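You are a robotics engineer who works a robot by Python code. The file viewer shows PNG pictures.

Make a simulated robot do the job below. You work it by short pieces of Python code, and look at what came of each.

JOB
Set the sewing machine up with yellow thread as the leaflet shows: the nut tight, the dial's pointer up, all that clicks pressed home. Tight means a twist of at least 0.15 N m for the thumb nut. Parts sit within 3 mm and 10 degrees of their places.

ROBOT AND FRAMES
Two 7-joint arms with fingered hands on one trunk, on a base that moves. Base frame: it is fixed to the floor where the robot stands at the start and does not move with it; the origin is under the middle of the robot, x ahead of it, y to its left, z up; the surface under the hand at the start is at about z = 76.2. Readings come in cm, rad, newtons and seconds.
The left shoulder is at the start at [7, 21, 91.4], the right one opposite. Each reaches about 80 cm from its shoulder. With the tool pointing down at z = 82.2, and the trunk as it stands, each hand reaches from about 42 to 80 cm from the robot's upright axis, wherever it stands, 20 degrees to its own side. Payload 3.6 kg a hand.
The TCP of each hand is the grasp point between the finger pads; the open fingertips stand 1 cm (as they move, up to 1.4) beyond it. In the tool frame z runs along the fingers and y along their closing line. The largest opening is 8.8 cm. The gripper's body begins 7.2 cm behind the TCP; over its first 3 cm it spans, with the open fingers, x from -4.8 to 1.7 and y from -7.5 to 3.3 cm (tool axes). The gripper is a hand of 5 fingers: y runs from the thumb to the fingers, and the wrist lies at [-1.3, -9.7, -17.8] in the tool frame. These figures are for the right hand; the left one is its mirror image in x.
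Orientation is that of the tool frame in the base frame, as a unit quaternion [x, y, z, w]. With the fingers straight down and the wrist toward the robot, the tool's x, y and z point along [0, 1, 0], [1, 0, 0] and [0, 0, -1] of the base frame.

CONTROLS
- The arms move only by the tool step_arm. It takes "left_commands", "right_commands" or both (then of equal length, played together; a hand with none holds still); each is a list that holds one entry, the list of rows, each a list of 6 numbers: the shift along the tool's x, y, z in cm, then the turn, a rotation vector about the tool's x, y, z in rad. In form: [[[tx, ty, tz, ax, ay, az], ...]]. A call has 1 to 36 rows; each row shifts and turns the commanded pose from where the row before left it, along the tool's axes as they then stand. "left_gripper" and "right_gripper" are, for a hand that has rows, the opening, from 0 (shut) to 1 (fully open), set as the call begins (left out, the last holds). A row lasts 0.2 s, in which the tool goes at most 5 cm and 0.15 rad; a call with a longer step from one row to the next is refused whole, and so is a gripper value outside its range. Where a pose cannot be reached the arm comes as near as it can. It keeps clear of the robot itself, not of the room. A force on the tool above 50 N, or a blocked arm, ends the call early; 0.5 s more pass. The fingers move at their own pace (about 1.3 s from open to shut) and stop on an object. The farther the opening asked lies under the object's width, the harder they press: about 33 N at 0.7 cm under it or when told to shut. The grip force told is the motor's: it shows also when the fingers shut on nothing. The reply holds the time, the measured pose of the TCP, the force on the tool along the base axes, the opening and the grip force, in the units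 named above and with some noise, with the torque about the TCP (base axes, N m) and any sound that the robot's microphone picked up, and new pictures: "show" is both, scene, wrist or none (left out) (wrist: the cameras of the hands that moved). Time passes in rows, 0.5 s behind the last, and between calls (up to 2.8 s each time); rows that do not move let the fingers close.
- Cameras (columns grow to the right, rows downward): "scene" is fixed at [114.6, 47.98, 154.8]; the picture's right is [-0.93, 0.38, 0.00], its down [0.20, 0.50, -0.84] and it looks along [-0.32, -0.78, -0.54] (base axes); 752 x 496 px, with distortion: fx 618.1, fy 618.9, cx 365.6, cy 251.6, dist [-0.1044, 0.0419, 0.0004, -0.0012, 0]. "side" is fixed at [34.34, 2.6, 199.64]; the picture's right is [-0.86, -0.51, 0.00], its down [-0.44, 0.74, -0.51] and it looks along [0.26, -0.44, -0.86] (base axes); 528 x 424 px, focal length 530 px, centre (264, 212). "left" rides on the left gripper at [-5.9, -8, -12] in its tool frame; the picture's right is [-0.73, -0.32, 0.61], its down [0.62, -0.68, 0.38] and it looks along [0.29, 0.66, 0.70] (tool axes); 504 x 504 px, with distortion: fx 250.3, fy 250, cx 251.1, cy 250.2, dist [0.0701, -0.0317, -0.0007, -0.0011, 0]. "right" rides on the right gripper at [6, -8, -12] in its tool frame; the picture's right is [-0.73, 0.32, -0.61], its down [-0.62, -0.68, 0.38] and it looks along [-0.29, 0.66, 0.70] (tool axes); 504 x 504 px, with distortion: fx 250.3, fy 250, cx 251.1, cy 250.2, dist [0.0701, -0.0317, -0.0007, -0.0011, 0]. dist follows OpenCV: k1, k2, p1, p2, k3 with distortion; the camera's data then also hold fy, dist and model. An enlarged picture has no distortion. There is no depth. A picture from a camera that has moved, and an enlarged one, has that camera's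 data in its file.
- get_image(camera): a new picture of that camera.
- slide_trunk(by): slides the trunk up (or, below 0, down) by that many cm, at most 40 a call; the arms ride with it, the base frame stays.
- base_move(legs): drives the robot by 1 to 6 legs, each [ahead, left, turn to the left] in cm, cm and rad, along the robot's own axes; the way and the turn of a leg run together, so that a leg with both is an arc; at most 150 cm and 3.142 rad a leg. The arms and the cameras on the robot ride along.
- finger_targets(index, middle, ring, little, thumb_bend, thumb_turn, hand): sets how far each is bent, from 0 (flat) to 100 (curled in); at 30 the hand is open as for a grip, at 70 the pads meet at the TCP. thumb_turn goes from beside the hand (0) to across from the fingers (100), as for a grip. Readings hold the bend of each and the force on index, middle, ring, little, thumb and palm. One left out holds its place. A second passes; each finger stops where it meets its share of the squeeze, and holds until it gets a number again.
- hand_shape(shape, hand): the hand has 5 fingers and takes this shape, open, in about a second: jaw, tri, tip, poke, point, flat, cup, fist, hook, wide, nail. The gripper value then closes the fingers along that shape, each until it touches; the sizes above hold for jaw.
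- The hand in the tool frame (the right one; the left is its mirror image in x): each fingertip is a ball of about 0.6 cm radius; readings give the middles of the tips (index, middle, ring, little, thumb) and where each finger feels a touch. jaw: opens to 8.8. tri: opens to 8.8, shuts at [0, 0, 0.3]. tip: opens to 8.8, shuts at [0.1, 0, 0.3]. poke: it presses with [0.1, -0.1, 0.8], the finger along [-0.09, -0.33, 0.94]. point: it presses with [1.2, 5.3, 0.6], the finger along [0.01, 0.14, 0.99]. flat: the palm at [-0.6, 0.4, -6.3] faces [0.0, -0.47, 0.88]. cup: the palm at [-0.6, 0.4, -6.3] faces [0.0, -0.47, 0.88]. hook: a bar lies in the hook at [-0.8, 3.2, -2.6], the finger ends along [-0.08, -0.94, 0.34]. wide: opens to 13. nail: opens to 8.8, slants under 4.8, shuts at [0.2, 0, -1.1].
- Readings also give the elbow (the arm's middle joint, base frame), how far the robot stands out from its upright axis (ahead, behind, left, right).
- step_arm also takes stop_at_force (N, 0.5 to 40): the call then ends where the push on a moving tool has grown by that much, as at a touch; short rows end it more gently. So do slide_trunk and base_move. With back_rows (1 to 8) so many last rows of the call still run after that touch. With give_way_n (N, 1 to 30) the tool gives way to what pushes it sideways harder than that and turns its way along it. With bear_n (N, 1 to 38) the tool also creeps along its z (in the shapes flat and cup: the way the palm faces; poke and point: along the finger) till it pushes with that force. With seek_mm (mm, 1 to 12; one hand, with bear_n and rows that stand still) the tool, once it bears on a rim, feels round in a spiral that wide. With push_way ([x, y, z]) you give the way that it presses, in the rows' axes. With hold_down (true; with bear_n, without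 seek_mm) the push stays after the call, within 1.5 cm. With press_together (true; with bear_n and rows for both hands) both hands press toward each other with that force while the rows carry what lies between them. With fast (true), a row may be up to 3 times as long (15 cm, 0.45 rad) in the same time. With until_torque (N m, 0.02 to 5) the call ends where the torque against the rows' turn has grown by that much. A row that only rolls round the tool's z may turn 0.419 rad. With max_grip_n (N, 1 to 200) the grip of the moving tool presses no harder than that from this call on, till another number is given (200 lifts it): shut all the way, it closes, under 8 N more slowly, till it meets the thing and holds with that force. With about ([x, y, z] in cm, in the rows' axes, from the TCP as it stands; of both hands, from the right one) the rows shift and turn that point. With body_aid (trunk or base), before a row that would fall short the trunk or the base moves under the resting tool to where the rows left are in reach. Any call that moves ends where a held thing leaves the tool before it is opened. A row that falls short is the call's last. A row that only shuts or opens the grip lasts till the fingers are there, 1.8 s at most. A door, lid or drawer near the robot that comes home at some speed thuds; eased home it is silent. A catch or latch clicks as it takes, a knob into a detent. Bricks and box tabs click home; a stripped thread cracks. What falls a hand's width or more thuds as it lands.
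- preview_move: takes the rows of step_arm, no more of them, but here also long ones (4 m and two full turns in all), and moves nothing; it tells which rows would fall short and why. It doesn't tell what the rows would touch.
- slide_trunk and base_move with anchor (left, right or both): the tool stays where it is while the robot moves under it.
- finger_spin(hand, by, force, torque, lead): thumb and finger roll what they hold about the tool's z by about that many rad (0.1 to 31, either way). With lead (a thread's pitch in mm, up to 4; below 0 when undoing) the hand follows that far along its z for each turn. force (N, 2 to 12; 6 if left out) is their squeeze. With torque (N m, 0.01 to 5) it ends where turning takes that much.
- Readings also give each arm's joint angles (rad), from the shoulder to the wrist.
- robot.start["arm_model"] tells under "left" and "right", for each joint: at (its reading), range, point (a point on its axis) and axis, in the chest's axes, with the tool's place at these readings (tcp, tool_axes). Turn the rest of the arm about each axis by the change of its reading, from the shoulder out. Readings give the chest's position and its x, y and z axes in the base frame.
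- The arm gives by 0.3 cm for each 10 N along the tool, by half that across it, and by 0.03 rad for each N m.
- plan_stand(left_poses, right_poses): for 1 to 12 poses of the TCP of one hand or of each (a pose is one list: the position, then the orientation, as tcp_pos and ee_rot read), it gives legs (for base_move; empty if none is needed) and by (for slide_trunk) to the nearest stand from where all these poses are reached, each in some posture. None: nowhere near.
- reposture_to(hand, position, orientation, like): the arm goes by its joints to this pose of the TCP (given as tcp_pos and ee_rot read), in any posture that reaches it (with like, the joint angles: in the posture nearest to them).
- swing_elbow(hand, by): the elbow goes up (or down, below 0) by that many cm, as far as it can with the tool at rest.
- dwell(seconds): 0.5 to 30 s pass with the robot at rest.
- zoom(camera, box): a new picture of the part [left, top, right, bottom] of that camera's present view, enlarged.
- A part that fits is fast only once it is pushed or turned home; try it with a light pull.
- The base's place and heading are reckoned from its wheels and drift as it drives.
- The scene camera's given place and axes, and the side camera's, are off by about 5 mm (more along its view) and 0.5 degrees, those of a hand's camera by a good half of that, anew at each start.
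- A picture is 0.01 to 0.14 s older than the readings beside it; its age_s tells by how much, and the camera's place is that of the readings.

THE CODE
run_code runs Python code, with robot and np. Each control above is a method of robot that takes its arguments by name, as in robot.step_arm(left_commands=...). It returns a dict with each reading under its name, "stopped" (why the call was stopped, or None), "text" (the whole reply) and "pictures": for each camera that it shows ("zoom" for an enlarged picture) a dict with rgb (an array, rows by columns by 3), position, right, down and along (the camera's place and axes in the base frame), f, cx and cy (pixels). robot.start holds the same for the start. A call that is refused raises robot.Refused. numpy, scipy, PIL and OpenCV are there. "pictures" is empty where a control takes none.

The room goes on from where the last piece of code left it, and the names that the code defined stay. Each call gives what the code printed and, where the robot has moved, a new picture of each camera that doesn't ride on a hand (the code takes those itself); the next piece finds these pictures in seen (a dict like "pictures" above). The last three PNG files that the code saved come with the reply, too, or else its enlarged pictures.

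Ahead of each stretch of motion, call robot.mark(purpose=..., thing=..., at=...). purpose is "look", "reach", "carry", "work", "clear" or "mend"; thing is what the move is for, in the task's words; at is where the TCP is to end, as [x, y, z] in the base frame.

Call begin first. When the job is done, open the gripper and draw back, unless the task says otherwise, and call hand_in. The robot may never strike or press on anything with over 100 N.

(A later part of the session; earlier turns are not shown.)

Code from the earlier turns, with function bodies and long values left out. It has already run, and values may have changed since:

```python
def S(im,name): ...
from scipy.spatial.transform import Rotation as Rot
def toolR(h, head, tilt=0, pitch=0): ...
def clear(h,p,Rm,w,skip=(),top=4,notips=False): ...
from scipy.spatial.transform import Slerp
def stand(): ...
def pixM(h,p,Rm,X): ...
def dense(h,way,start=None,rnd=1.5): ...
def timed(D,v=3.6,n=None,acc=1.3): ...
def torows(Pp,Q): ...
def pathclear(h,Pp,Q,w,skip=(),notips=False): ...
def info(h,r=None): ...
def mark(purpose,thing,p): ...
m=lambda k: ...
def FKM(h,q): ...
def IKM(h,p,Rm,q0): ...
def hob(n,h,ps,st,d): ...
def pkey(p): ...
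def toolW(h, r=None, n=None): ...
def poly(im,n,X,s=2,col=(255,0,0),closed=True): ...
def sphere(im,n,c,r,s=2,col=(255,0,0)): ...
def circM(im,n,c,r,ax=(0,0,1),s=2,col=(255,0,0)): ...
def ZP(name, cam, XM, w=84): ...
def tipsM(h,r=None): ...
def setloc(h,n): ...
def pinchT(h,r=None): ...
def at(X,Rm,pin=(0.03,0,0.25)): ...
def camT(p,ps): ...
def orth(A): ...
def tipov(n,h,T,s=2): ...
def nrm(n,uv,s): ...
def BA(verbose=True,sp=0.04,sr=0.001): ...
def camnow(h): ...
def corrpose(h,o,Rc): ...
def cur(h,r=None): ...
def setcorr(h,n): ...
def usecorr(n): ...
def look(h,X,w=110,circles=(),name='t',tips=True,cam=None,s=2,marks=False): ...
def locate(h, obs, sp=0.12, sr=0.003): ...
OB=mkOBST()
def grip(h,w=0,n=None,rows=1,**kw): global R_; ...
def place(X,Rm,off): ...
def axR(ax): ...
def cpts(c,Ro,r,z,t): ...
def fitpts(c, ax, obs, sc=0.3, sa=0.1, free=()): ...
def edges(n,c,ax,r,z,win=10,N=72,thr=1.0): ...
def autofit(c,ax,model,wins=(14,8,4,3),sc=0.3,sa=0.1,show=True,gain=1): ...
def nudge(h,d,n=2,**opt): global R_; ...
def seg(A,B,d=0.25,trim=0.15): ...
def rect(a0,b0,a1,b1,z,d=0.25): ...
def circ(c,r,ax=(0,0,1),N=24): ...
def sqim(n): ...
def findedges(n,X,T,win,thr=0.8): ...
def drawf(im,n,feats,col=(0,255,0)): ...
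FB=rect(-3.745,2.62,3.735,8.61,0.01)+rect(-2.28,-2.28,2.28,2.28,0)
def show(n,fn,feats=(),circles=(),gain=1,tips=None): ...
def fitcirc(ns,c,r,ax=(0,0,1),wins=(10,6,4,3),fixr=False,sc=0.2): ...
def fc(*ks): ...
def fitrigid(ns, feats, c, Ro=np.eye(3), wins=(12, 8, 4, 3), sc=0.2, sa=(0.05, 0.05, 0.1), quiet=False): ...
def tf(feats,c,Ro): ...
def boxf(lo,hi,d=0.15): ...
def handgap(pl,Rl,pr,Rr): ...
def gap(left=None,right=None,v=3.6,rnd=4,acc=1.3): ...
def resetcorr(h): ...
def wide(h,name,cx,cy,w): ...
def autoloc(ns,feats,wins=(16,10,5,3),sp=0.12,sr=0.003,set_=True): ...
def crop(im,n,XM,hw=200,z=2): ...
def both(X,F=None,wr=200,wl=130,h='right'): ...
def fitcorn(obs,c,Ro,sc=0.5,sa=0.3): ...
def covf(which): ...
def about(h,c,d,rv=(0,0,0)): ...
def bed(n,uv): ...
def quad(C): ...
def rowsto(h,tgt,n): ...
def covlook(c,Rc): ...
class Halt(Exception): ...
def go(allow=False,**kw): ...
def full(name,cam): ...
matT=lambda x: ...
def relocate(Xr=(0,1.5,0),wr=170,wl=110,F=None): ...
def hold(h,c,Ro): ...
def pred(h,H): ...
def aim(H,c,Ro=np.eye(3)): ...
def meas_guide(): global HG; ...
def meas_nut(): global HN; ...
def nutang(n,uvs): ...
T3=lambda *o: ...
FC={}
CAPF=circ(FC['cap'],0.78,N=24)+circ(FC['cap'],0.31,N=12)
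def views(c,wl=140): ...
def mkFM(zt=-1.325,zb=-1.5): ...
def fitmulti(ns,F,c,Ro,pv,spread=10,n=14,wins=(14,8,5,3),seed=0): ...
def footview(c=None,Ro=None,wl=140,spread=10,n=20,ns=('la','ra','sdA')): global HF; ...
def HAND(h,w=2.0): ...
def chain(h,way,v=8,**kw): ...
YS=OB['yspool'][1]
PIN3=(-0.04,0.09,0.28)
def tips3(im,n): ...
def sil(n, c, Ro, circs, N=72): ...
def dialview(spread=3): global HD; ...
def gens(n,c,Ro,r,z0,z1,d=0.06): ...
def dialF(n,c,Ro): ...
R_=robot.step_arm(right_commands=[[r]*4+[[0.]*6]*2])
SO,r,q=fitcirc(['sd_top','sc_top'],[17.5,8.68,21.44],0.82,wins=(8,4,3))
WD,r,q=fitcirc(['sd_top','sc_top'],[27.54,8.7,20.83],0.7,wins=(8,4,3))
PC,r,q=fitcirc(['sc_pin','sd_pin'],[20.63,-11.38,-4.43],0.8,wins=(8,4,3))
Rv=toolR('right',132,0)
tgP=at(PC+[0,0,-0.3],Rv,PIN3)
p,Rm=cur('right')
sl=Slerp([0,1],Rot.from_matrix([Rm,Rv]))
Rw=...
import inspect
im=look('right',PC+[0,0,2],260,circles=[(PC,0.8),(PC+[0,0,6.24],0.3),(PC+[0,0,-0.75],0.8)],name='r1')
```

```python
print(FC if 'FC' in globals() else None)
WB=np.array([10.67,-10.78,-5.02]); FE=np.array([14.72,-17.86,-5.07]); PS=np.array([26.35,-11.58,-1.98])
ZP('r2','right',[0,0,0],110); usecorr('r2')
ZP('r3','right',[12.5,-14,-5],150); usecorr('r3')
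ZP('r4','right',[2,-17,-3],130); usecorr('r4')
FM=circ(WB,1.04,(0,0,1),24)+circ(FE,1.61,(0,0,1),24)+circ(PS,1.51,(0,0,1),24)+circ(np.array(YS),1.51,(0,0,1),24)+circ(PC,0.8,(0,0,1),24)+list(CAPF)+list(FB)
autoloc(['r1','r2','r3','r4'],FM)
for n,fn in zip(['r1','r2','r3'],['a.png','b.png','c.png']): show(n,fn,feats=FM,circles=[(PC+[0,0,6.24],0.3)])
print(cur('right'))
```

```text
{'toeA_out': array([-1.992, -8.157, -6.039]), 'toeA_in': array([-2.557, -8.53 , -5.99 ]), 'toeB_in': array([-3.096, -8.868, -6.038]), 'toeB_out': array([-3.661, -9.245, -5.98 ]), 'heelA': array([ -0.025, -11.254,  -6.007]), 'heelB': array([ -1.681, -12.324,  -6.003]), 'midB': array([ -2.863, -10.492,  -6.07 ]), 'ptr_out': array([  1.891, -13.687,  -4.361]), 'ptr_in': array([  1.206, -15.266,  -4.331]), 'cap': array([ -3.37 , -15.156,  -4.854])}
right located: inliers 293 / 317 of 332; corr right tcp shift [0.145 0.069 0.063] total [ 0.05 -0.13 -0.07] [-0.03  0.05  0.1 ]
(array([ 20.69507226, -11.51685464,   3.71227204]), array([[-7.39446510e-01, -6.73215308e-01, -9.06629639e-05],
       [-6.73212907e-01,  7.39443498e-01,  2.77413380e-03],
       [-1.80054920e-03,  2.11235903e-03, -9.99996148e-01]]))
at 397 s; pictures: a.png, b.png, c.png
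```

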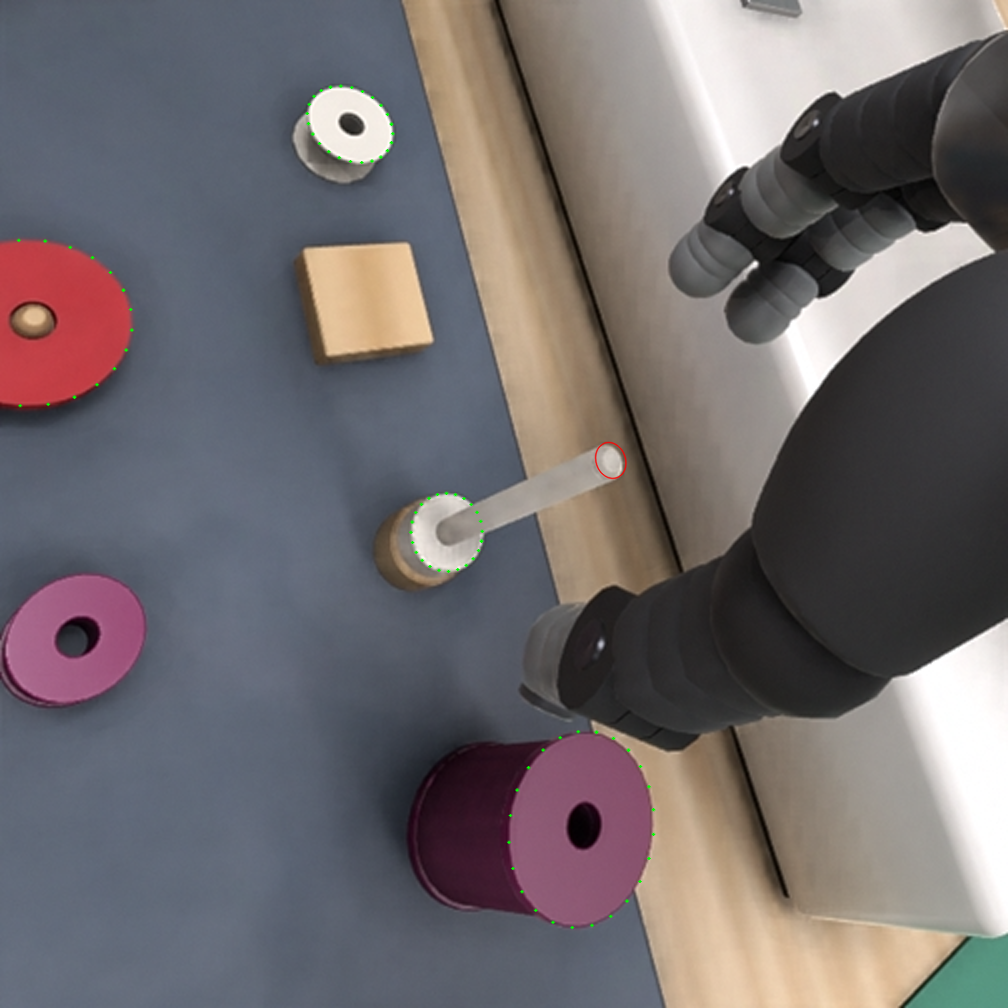

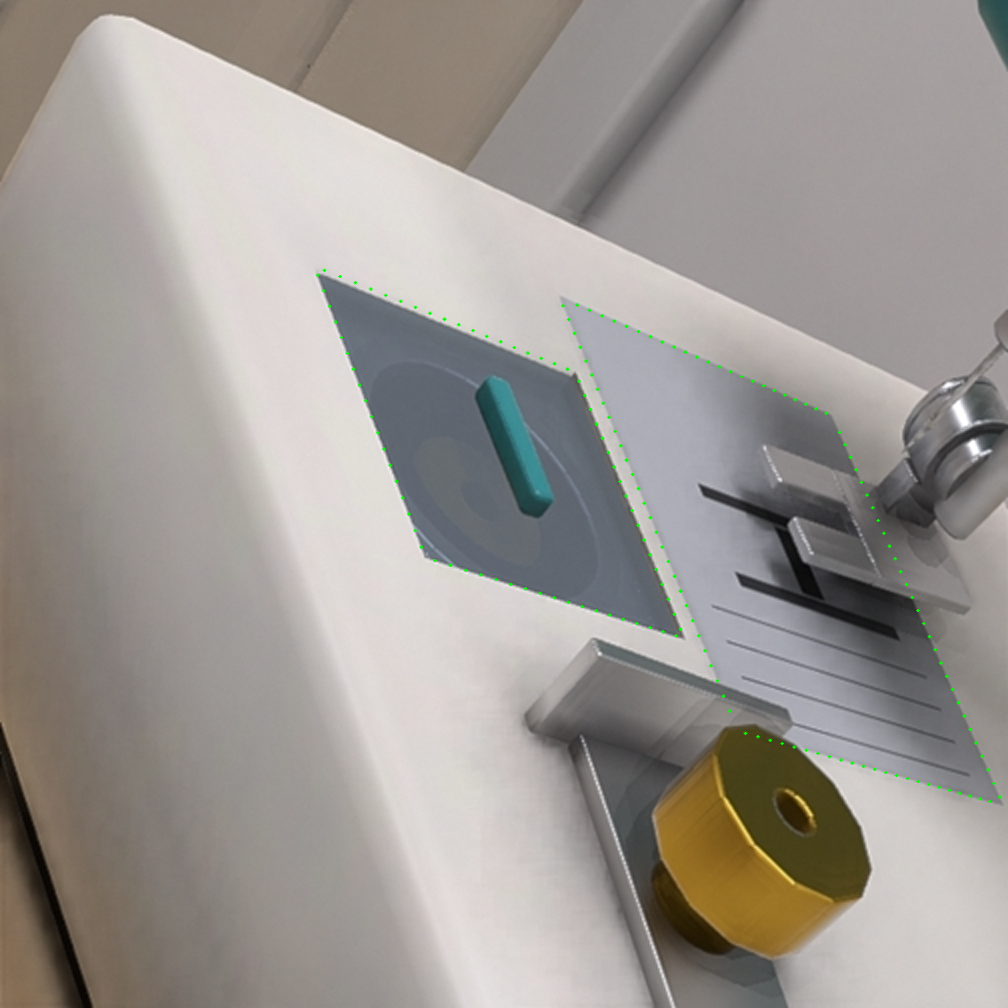

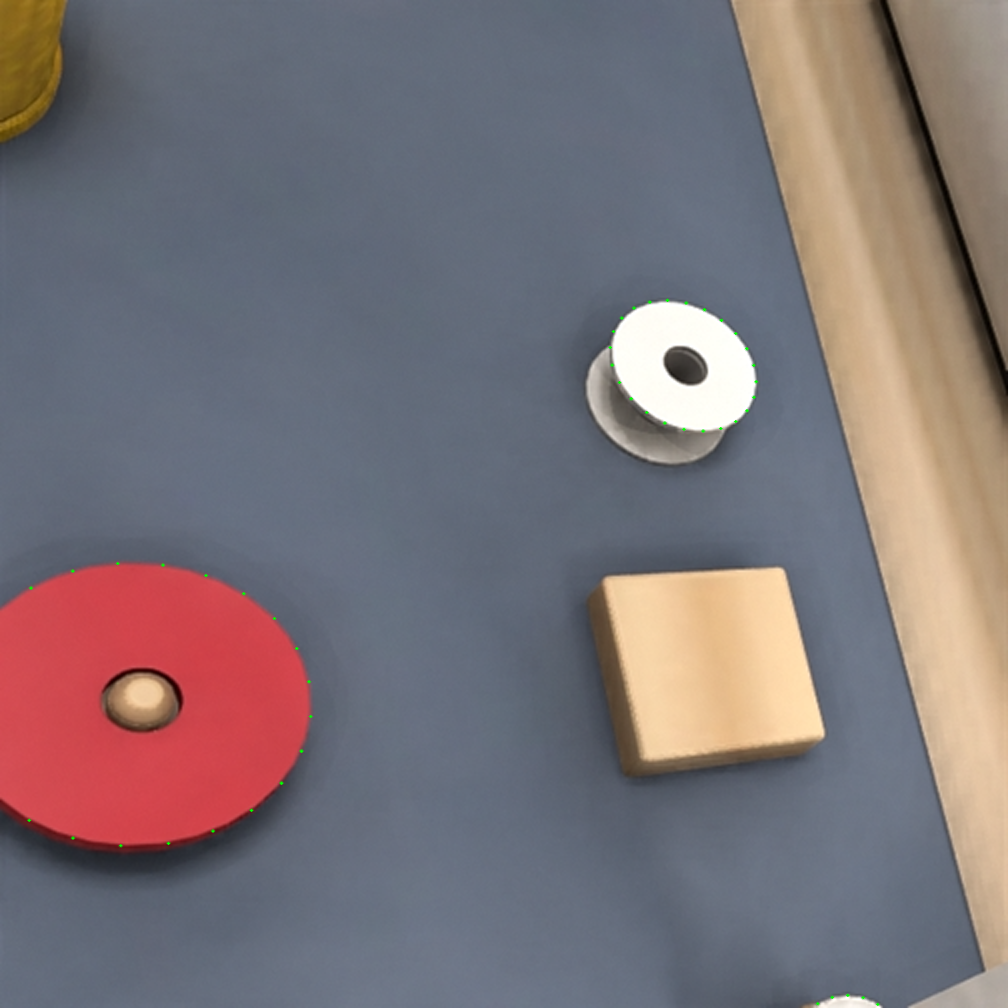

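```python
for w in (5.75,4,2.8,1.6):
    print(w,clear('right',tgP[0],tgP[1],w,top=6))
go(right=[(tgP[0]+[0,0,1.2],tgP[1])],rw=2.8,dry=True)
print(OB['pin'],OB['pinbase'],OB['pflange'])
```

```text
5.75 [(0.25, 'pin', 'palm1'), (0.91, 'table', 'idist'), (1.2, 'block', 'idist'), (1.72, 'pspool', 'lmid'), (1.82, 'pinbase', 'idist'), (2.83, 'bed', 'lprox')]
4 [(0.25, 'pin', 'palm1'), (0.91, 'table', 'idist'), (0.94, 'pinbase', 'idist'), (1.72, 'pspool', 'lmid'), (1.75, 'block', 'idist'), (2.83, 'bed', 'lprox')]
2.8 [(0.25, 'pin', 'palm1'), (0.34, 'pinbase', 'idist'), (0.91, 'table', 'idist'), (1.72, 'pspool', 'lmid'), (2.09, 'block', 'idist'), (2.83, 'bed', 'lprox')]
1.6 [(-0.26, 'pinbase', 'idist'), (0.25, 'pin', 'palm1'), (0.91, 'table', 'idist'), (1.72, 'pspool', 'lmid'), (2.32, 'block', 'imid'), (2.83, 'bed', 'lprox')]
right 5 rows [(0.88, 'pin', 'idist', 3), (0.94, 'pinbase', 'idist', 13), (2.19, 'pspool', 'tprox', 13)]
every row is in reach
right fingertips at the last pose, as now bent (base frame): [[87.2, -35.7, 79.3], [86.4, -36.8, 79.2], [82.3, -35.7, 84.2], [81.7, -36.4, 84.8], [81.2, -32.3, 79.3]]
('c', array([ 20.60499625, -11.41227125,  -4.44410562]), 0.33, -6.24, 1.8) ('c', array([ 20.60499625, -11.41227125,  -4.44410562]), 0.9, -6.24, -4.43) ('b', array([-0.5 ,  7.15,  1.6 ]), array([0.  , 8.25, 2.7 ]), 0.1)
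at 397 s; pictures: scene, side
```

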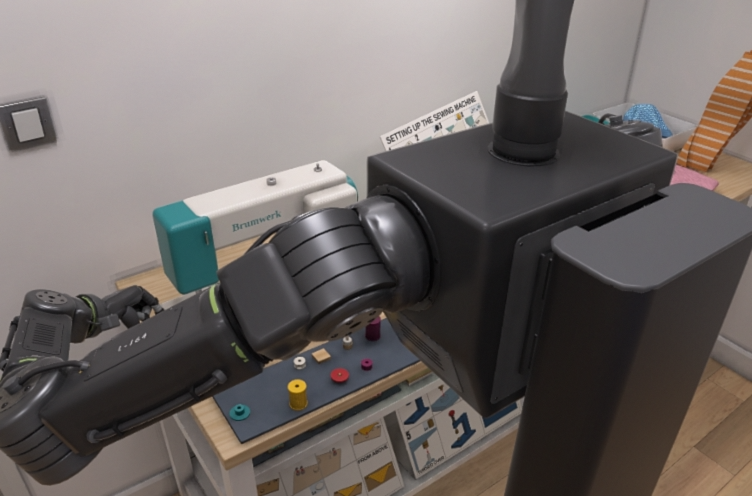

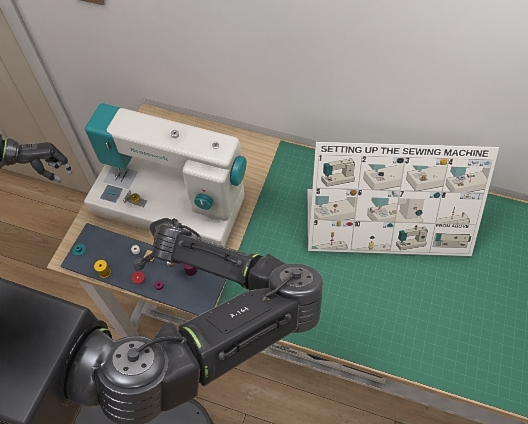

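```python
tgP=at(PC+[0,0,-0.28],Rv,(-0.04,0.12,0.28))
mark('reach','spool pin',tgP[0])
go(right=[tgP],rw=2.8,v=3,pad=1,opt=dict(stop_at_force=3),allow=True)
n=ZP('r1','right',PC+[0,0,0.5],130); usecorr(n); im=show(n,None,circles=[(PC,0.8),(PC+[0,0,-0.75],0.8)]); S(tips3(im,n),'a.png')
ZP('s1','scene',PC+[0,0,0],90); im=show('s1',None,circles=[(PC,0.8)]); S(tips3(im,'s1'),'b.png')
print(R_['right_fingertips'],R_['right_finger forces'])
```

```text
right M [ 20.7  -11.53  -4.52] F [0.1 0.3 0.3] w 2.61 grip 0.1 ff [0.1, 0.0, 0.0, 0.0, 0.0, 0.0] q [ 1.    0.61 -1.78  1.82  0.39 -0.74  0.96]
   tips [0.7, 2.03, 0.29] [0.0, -2.02, 0.26] stopped None {"right joints allow a turn about the tool's z of": [0.873, -0.698]}
[[0.7, 2.03, 0.29], [-0.68, 2.05, 0.35], [-2.13, -0.62, -4.64], [-2.98, -0.71, -5.16], [0.0, -2.02, 0.26]] [0.1, 0.0, 0.0, 0.0, 0.0, 0.0]
at 401 s; pictures: scene, side, a.png, b.png
```

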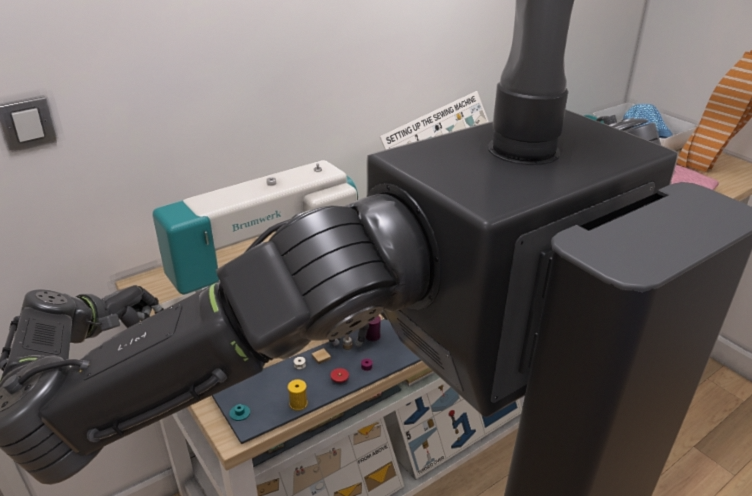

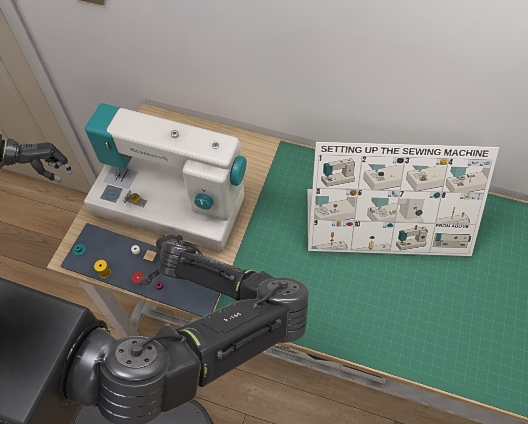

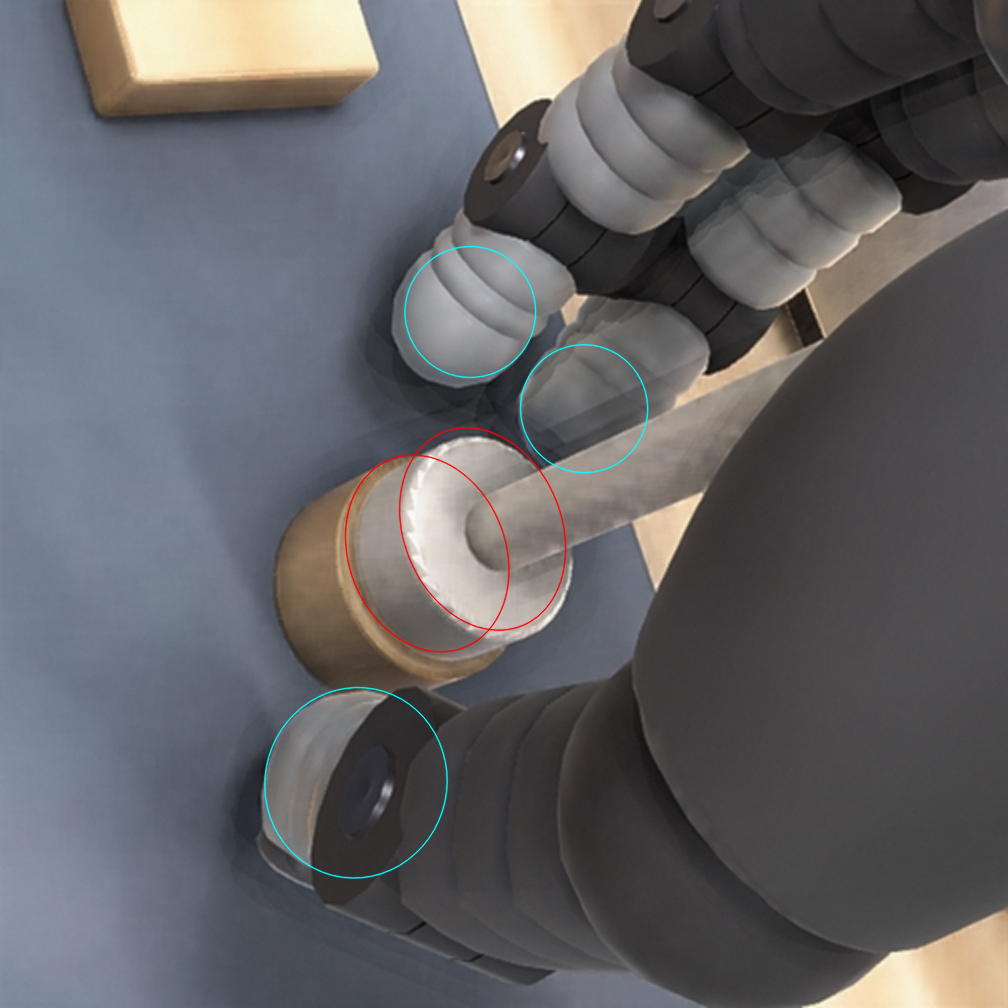

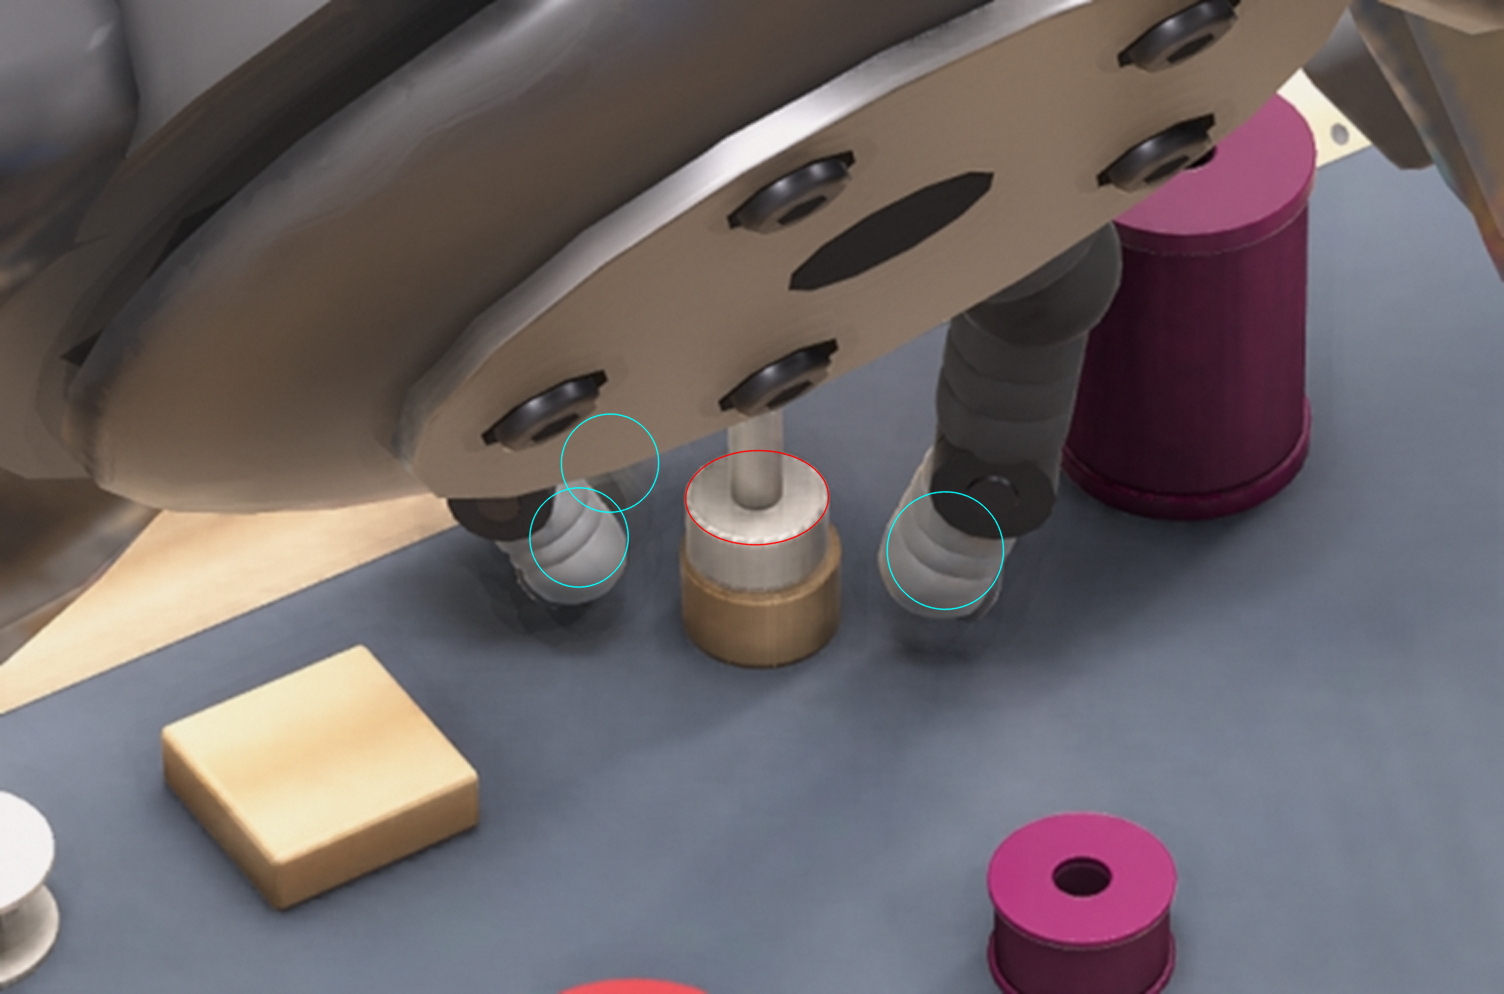

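```python
ZP('r2','right',[0,-3,-3],140); usecorr('r2')
ZP('r3','right',[12.5,-14,-5],200); usecorr('r3')
ZP('r4','right',[2,-17,-3],130); usecorr('r4')
FM=circ(WB,1.04,(0,0,1),24)+circ(FE,1.61,(0,0,1),24)+circ(np.array(YS),1.51,(0,0,1),24)+circ(PC,0.8,(0,0,1),48)+list(CAPF)
autoloc(['r1','r3','r4'],FM)
for n,fn in zip(['r1','r3','r4'],['a.png','b.png','c.png']): im=show(n,None,feats=FM); S(tips3(im,n),fn)
p,Rm=cur('right'); print(p, Rm.T@(PC-p), [ (p+Rm@np.array(R_['right_fingertips'][i])).round(2) for i in (0,1,4)])
```

```text
right located: inliers 94 / 96 of 156; corr right tcp shift [-0.089  0.012 -0.05 ] total [-0.05 -0.12 -0.12] [-0.08  0.18  0.12]
[ 20.60870751 -11.52063131  -4.56860446] [-0.06853098  0.08313753 -0.12508915] [array([ 18.73, -10.48,  -4.85]), array([19.75, -9.54, -4.93]), array([ 21.95, -13.03,  -4.83])]
at 401 s; pictures: a.png, b.png, c.png
```

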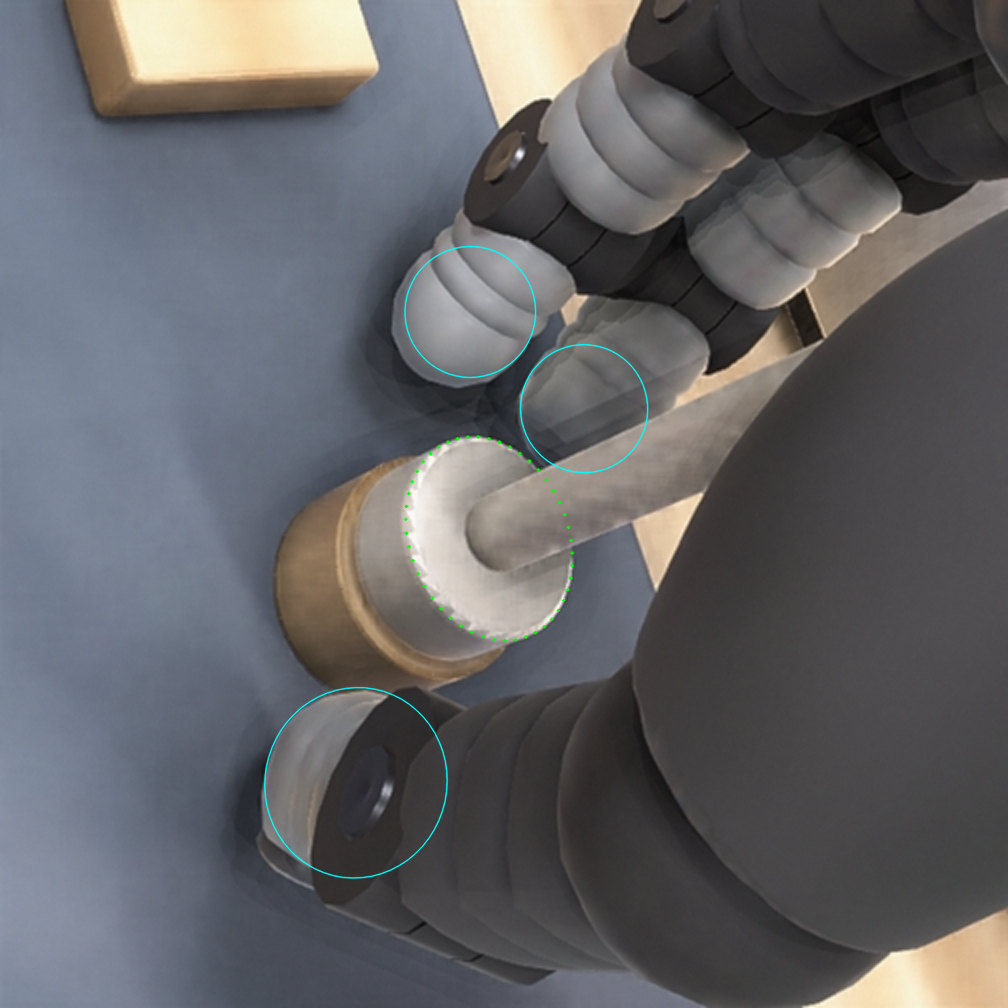

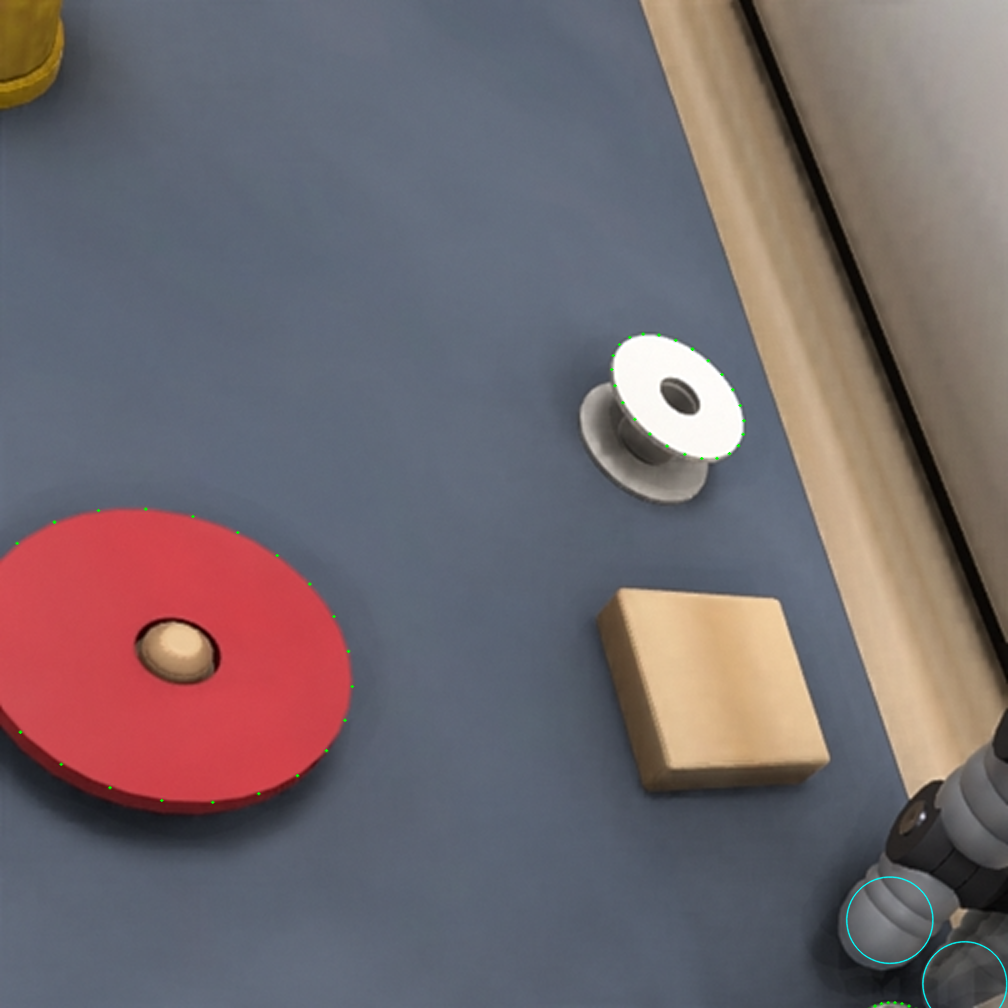

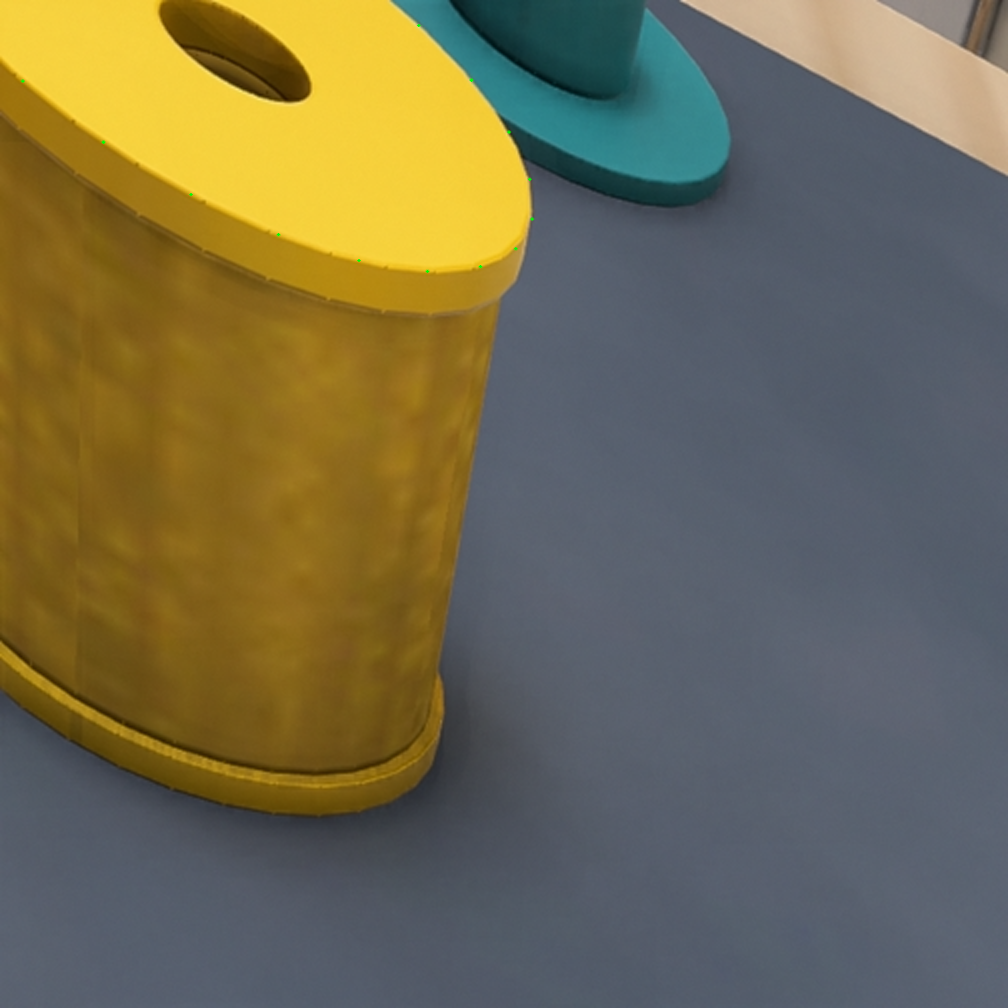

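```python
p,Rm=cur('right')
d=Rm@np.array([-0.06,-0.02,0])+[0,0,0.15]
nudge('right',d,1)
grip('right',0,n=12,rows=2)
n=ZP('r1','right',PC+[0,0,0.5],130); usecorr(n); im=show(n,None,circles=[(PC,0.8),(PC+[0,0,-0.75],0.8)]); S(tips3(im,n),'a.png')
ZP('s1','scene',PC+[0,0,0],90); im=show('s1',None,circles=[(PC,0.8)]); S(tips3(im,'s1'),'b.png')
print(R_['right_fingertips'],R_['right_finger forces'],[ (k,R_[k]) for k in R_ if 'touch' in k])
```

```text
right M [ 20.87 -11.5   -4.41] F [-0.2  0.8  0.1] w 2.61 grip 0.1 ff [0.0, 0.0, 0.1, 0.0, 0.0, 0.0] q [ 1.02  0.61 -1.81  1.83  0.39 -0.73  0.98]
   tips [0.7, 2.03, 0.29] [0.0, -2.02, 0.26] stopped None {"right joints allow a turn about the tool's z of": [0.873, -0.698]}
right M [ 20.89 -11.51  -4.4 ] F [ 0.2 -0.8  1. ] w 0.79 grip 11.8 ff [6.4, 5.3, 0.1, 0.0, 12.3, 0.0] q [ 1.02  0.61 -1.81  1.83  0.39 -0.73  0.98]
   tips [0.66, 1.04, 0.27] [-0.1, -0.99, 0.24] stopped None {'left_mean force': [-0.06, 0.15, -0.07], 'right_mean force': [-0.21, 0.52, 0.35], 'right_touch': [[0.47, 0.81, 0.29], [-0.46, 0.8, 0.27], None, None, [-0.12, -0.56, 0.28]], "right joints allow a turn about the tool's z of": [0.873, -0.698]}
[[0.66, 1.04, 0.27], [-0.87, 1.03, 0.31], [-2.01, -0.58, -5.23], [-3.05, -0.62, -5.69], [-0.1, -0.99, 0.24]] [6.4, 5.3, 0.1, 0.0, 12.3, 0.0] [('right_touch', [[0.47, 0.81, 0.29], [-0.46, 0.8, 0.27], None, None, [-0.12, -0.56, 0.28]])]
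at 404 s; pictures: scene, side, a.png, b.png
```

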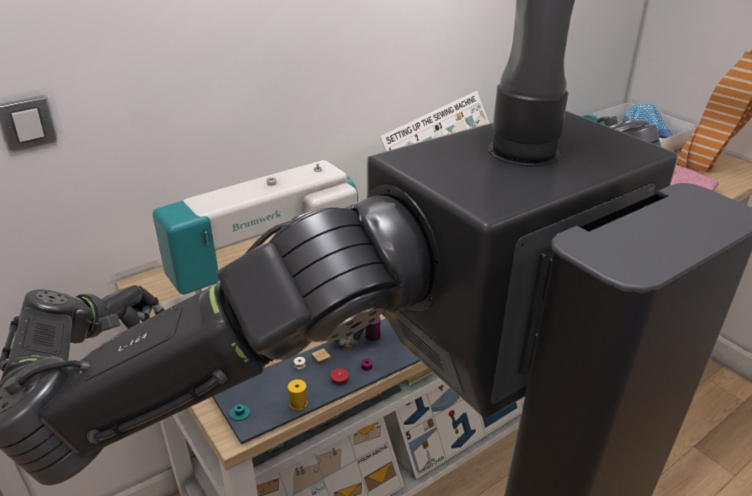

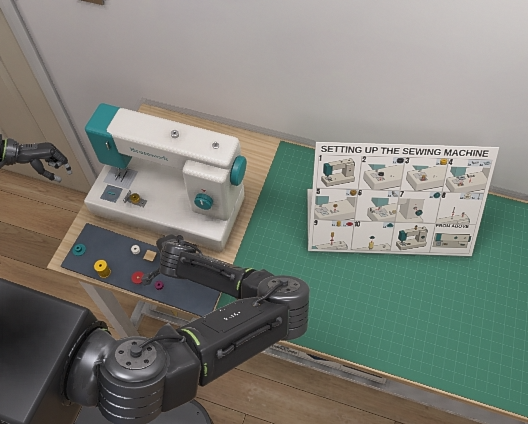

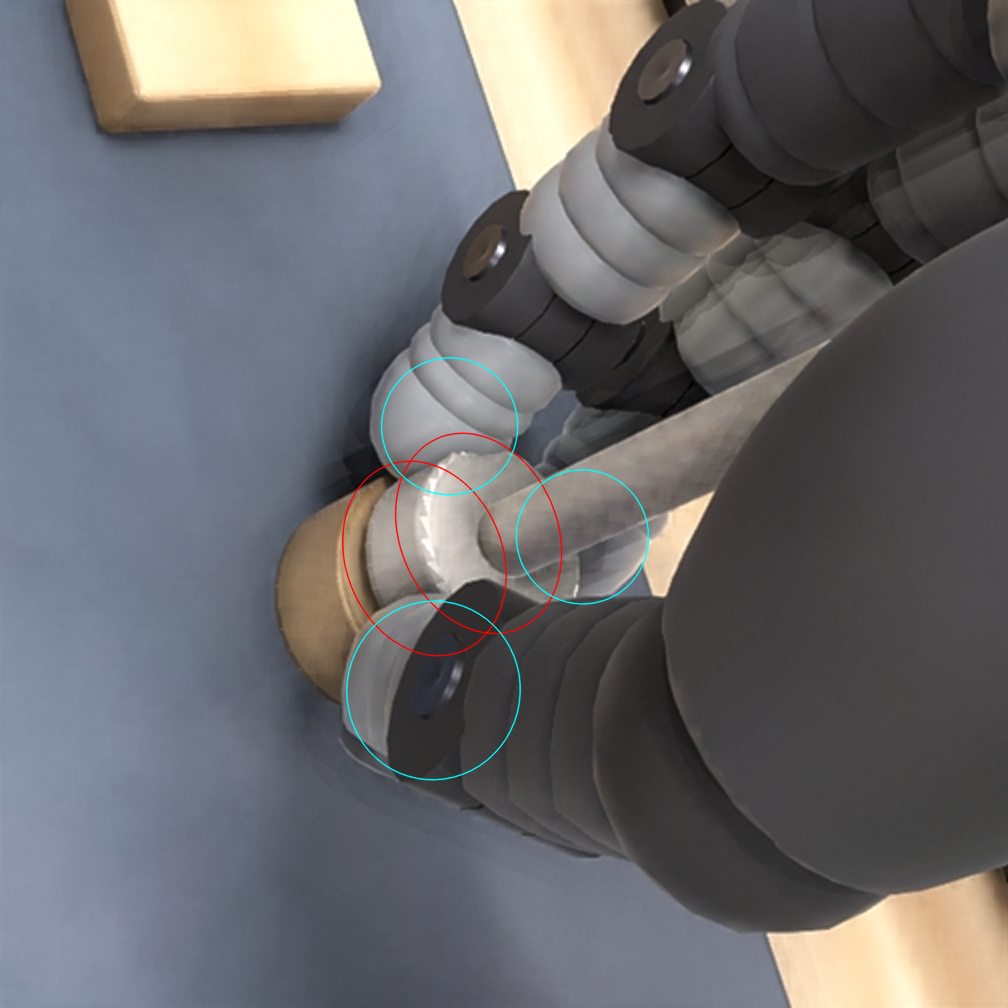

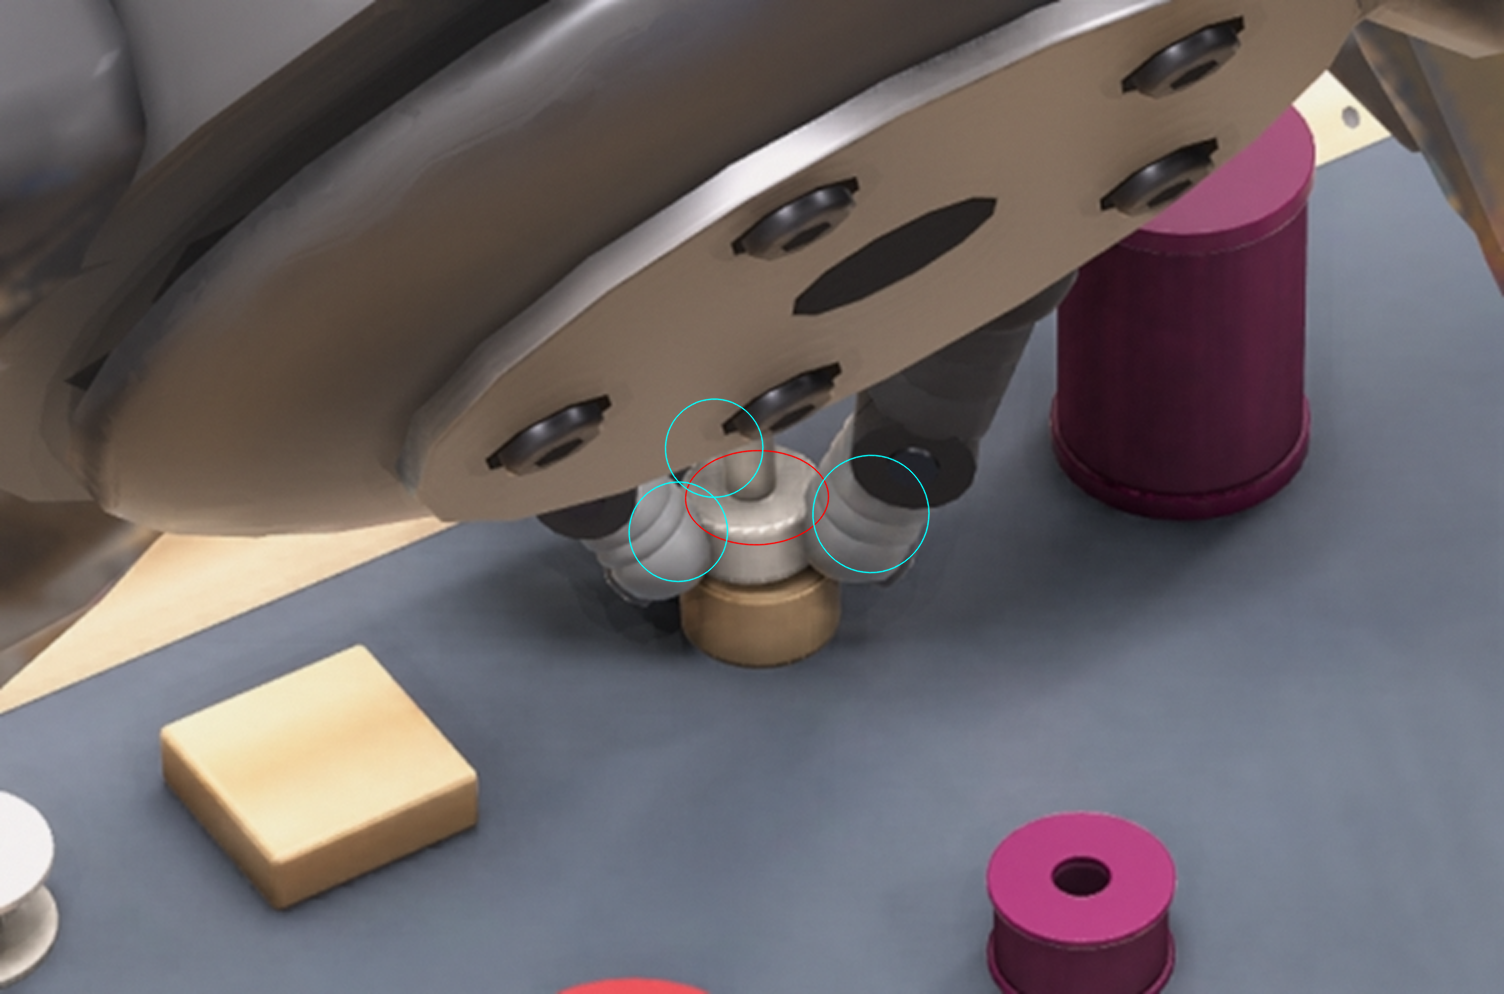

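```python
p,Rm=cur('right')
mark('carry','spool pin',SO+np.array([0,0,1.0]))
go(right=[(p+[0,0,1.9],Rm)],v=3,pad=0,opt=dict(stop_at_force=4),allow=True)
p,Rm=cur('right')
n=ZP('r1','right',p+[0,0,-0.3],130); usecorr(n); im=show(n,None); S(tips3(im,n),'a.png')
ZP('s1','scene',p+[0,0,-1],70); im=show('s1',None,circles=[(PC,0.8)]); S(tips3(im,'s1'),'b.png')
ZP('d1','side',p+[0,0,0],70); im=show('d1',None); S(tips3(im,'d1'),'c.png')
print(R_['right_fingertips'],R_['right_finger forces'],[ (k,R_[k]) for k in R_ if 'touch' in k])
```

```text
right M [ 20.72 -11.49  -2.47] F [-1.1  0.2 -0.9] w 0.81 grip 11.5 ff [6.6, 6.2, 0.0, 0.0, 11.8, 0.0] q [ 1.06  0.63 -1.8   1.88  0.43 -0.77  0.97]
   tips [0.66, 1.04, 0.27] [-0.1, -0.99, 0.24] stopped None {'right_touch': [[0.59, 0.81, 0.3], [-0.51, 0.76, 0.33], None, None, [-0.13, -0.58, 0.32]], "right joints allow a turn about the tool's z of": [0.698, -0.698]}
[[0.66, 1.04, 0.27], [-0.87, 1.03, 0.31], [-2.09, -0.4, -5.44], [-3.02, -0.57, -6.0], [-0.1, -0.99, 0.24]] [6.6, 6.2, 0.0, 0.0, 11.8, 0.0] [('right_touch', [[0.59, 0.81, 0.3], [-0.51, 0.76, 0.33], None, None, [-0.13, -0.58, 0.32]])]
at 405 s; pictures: scene, side, a.png, b.png, c.png
```

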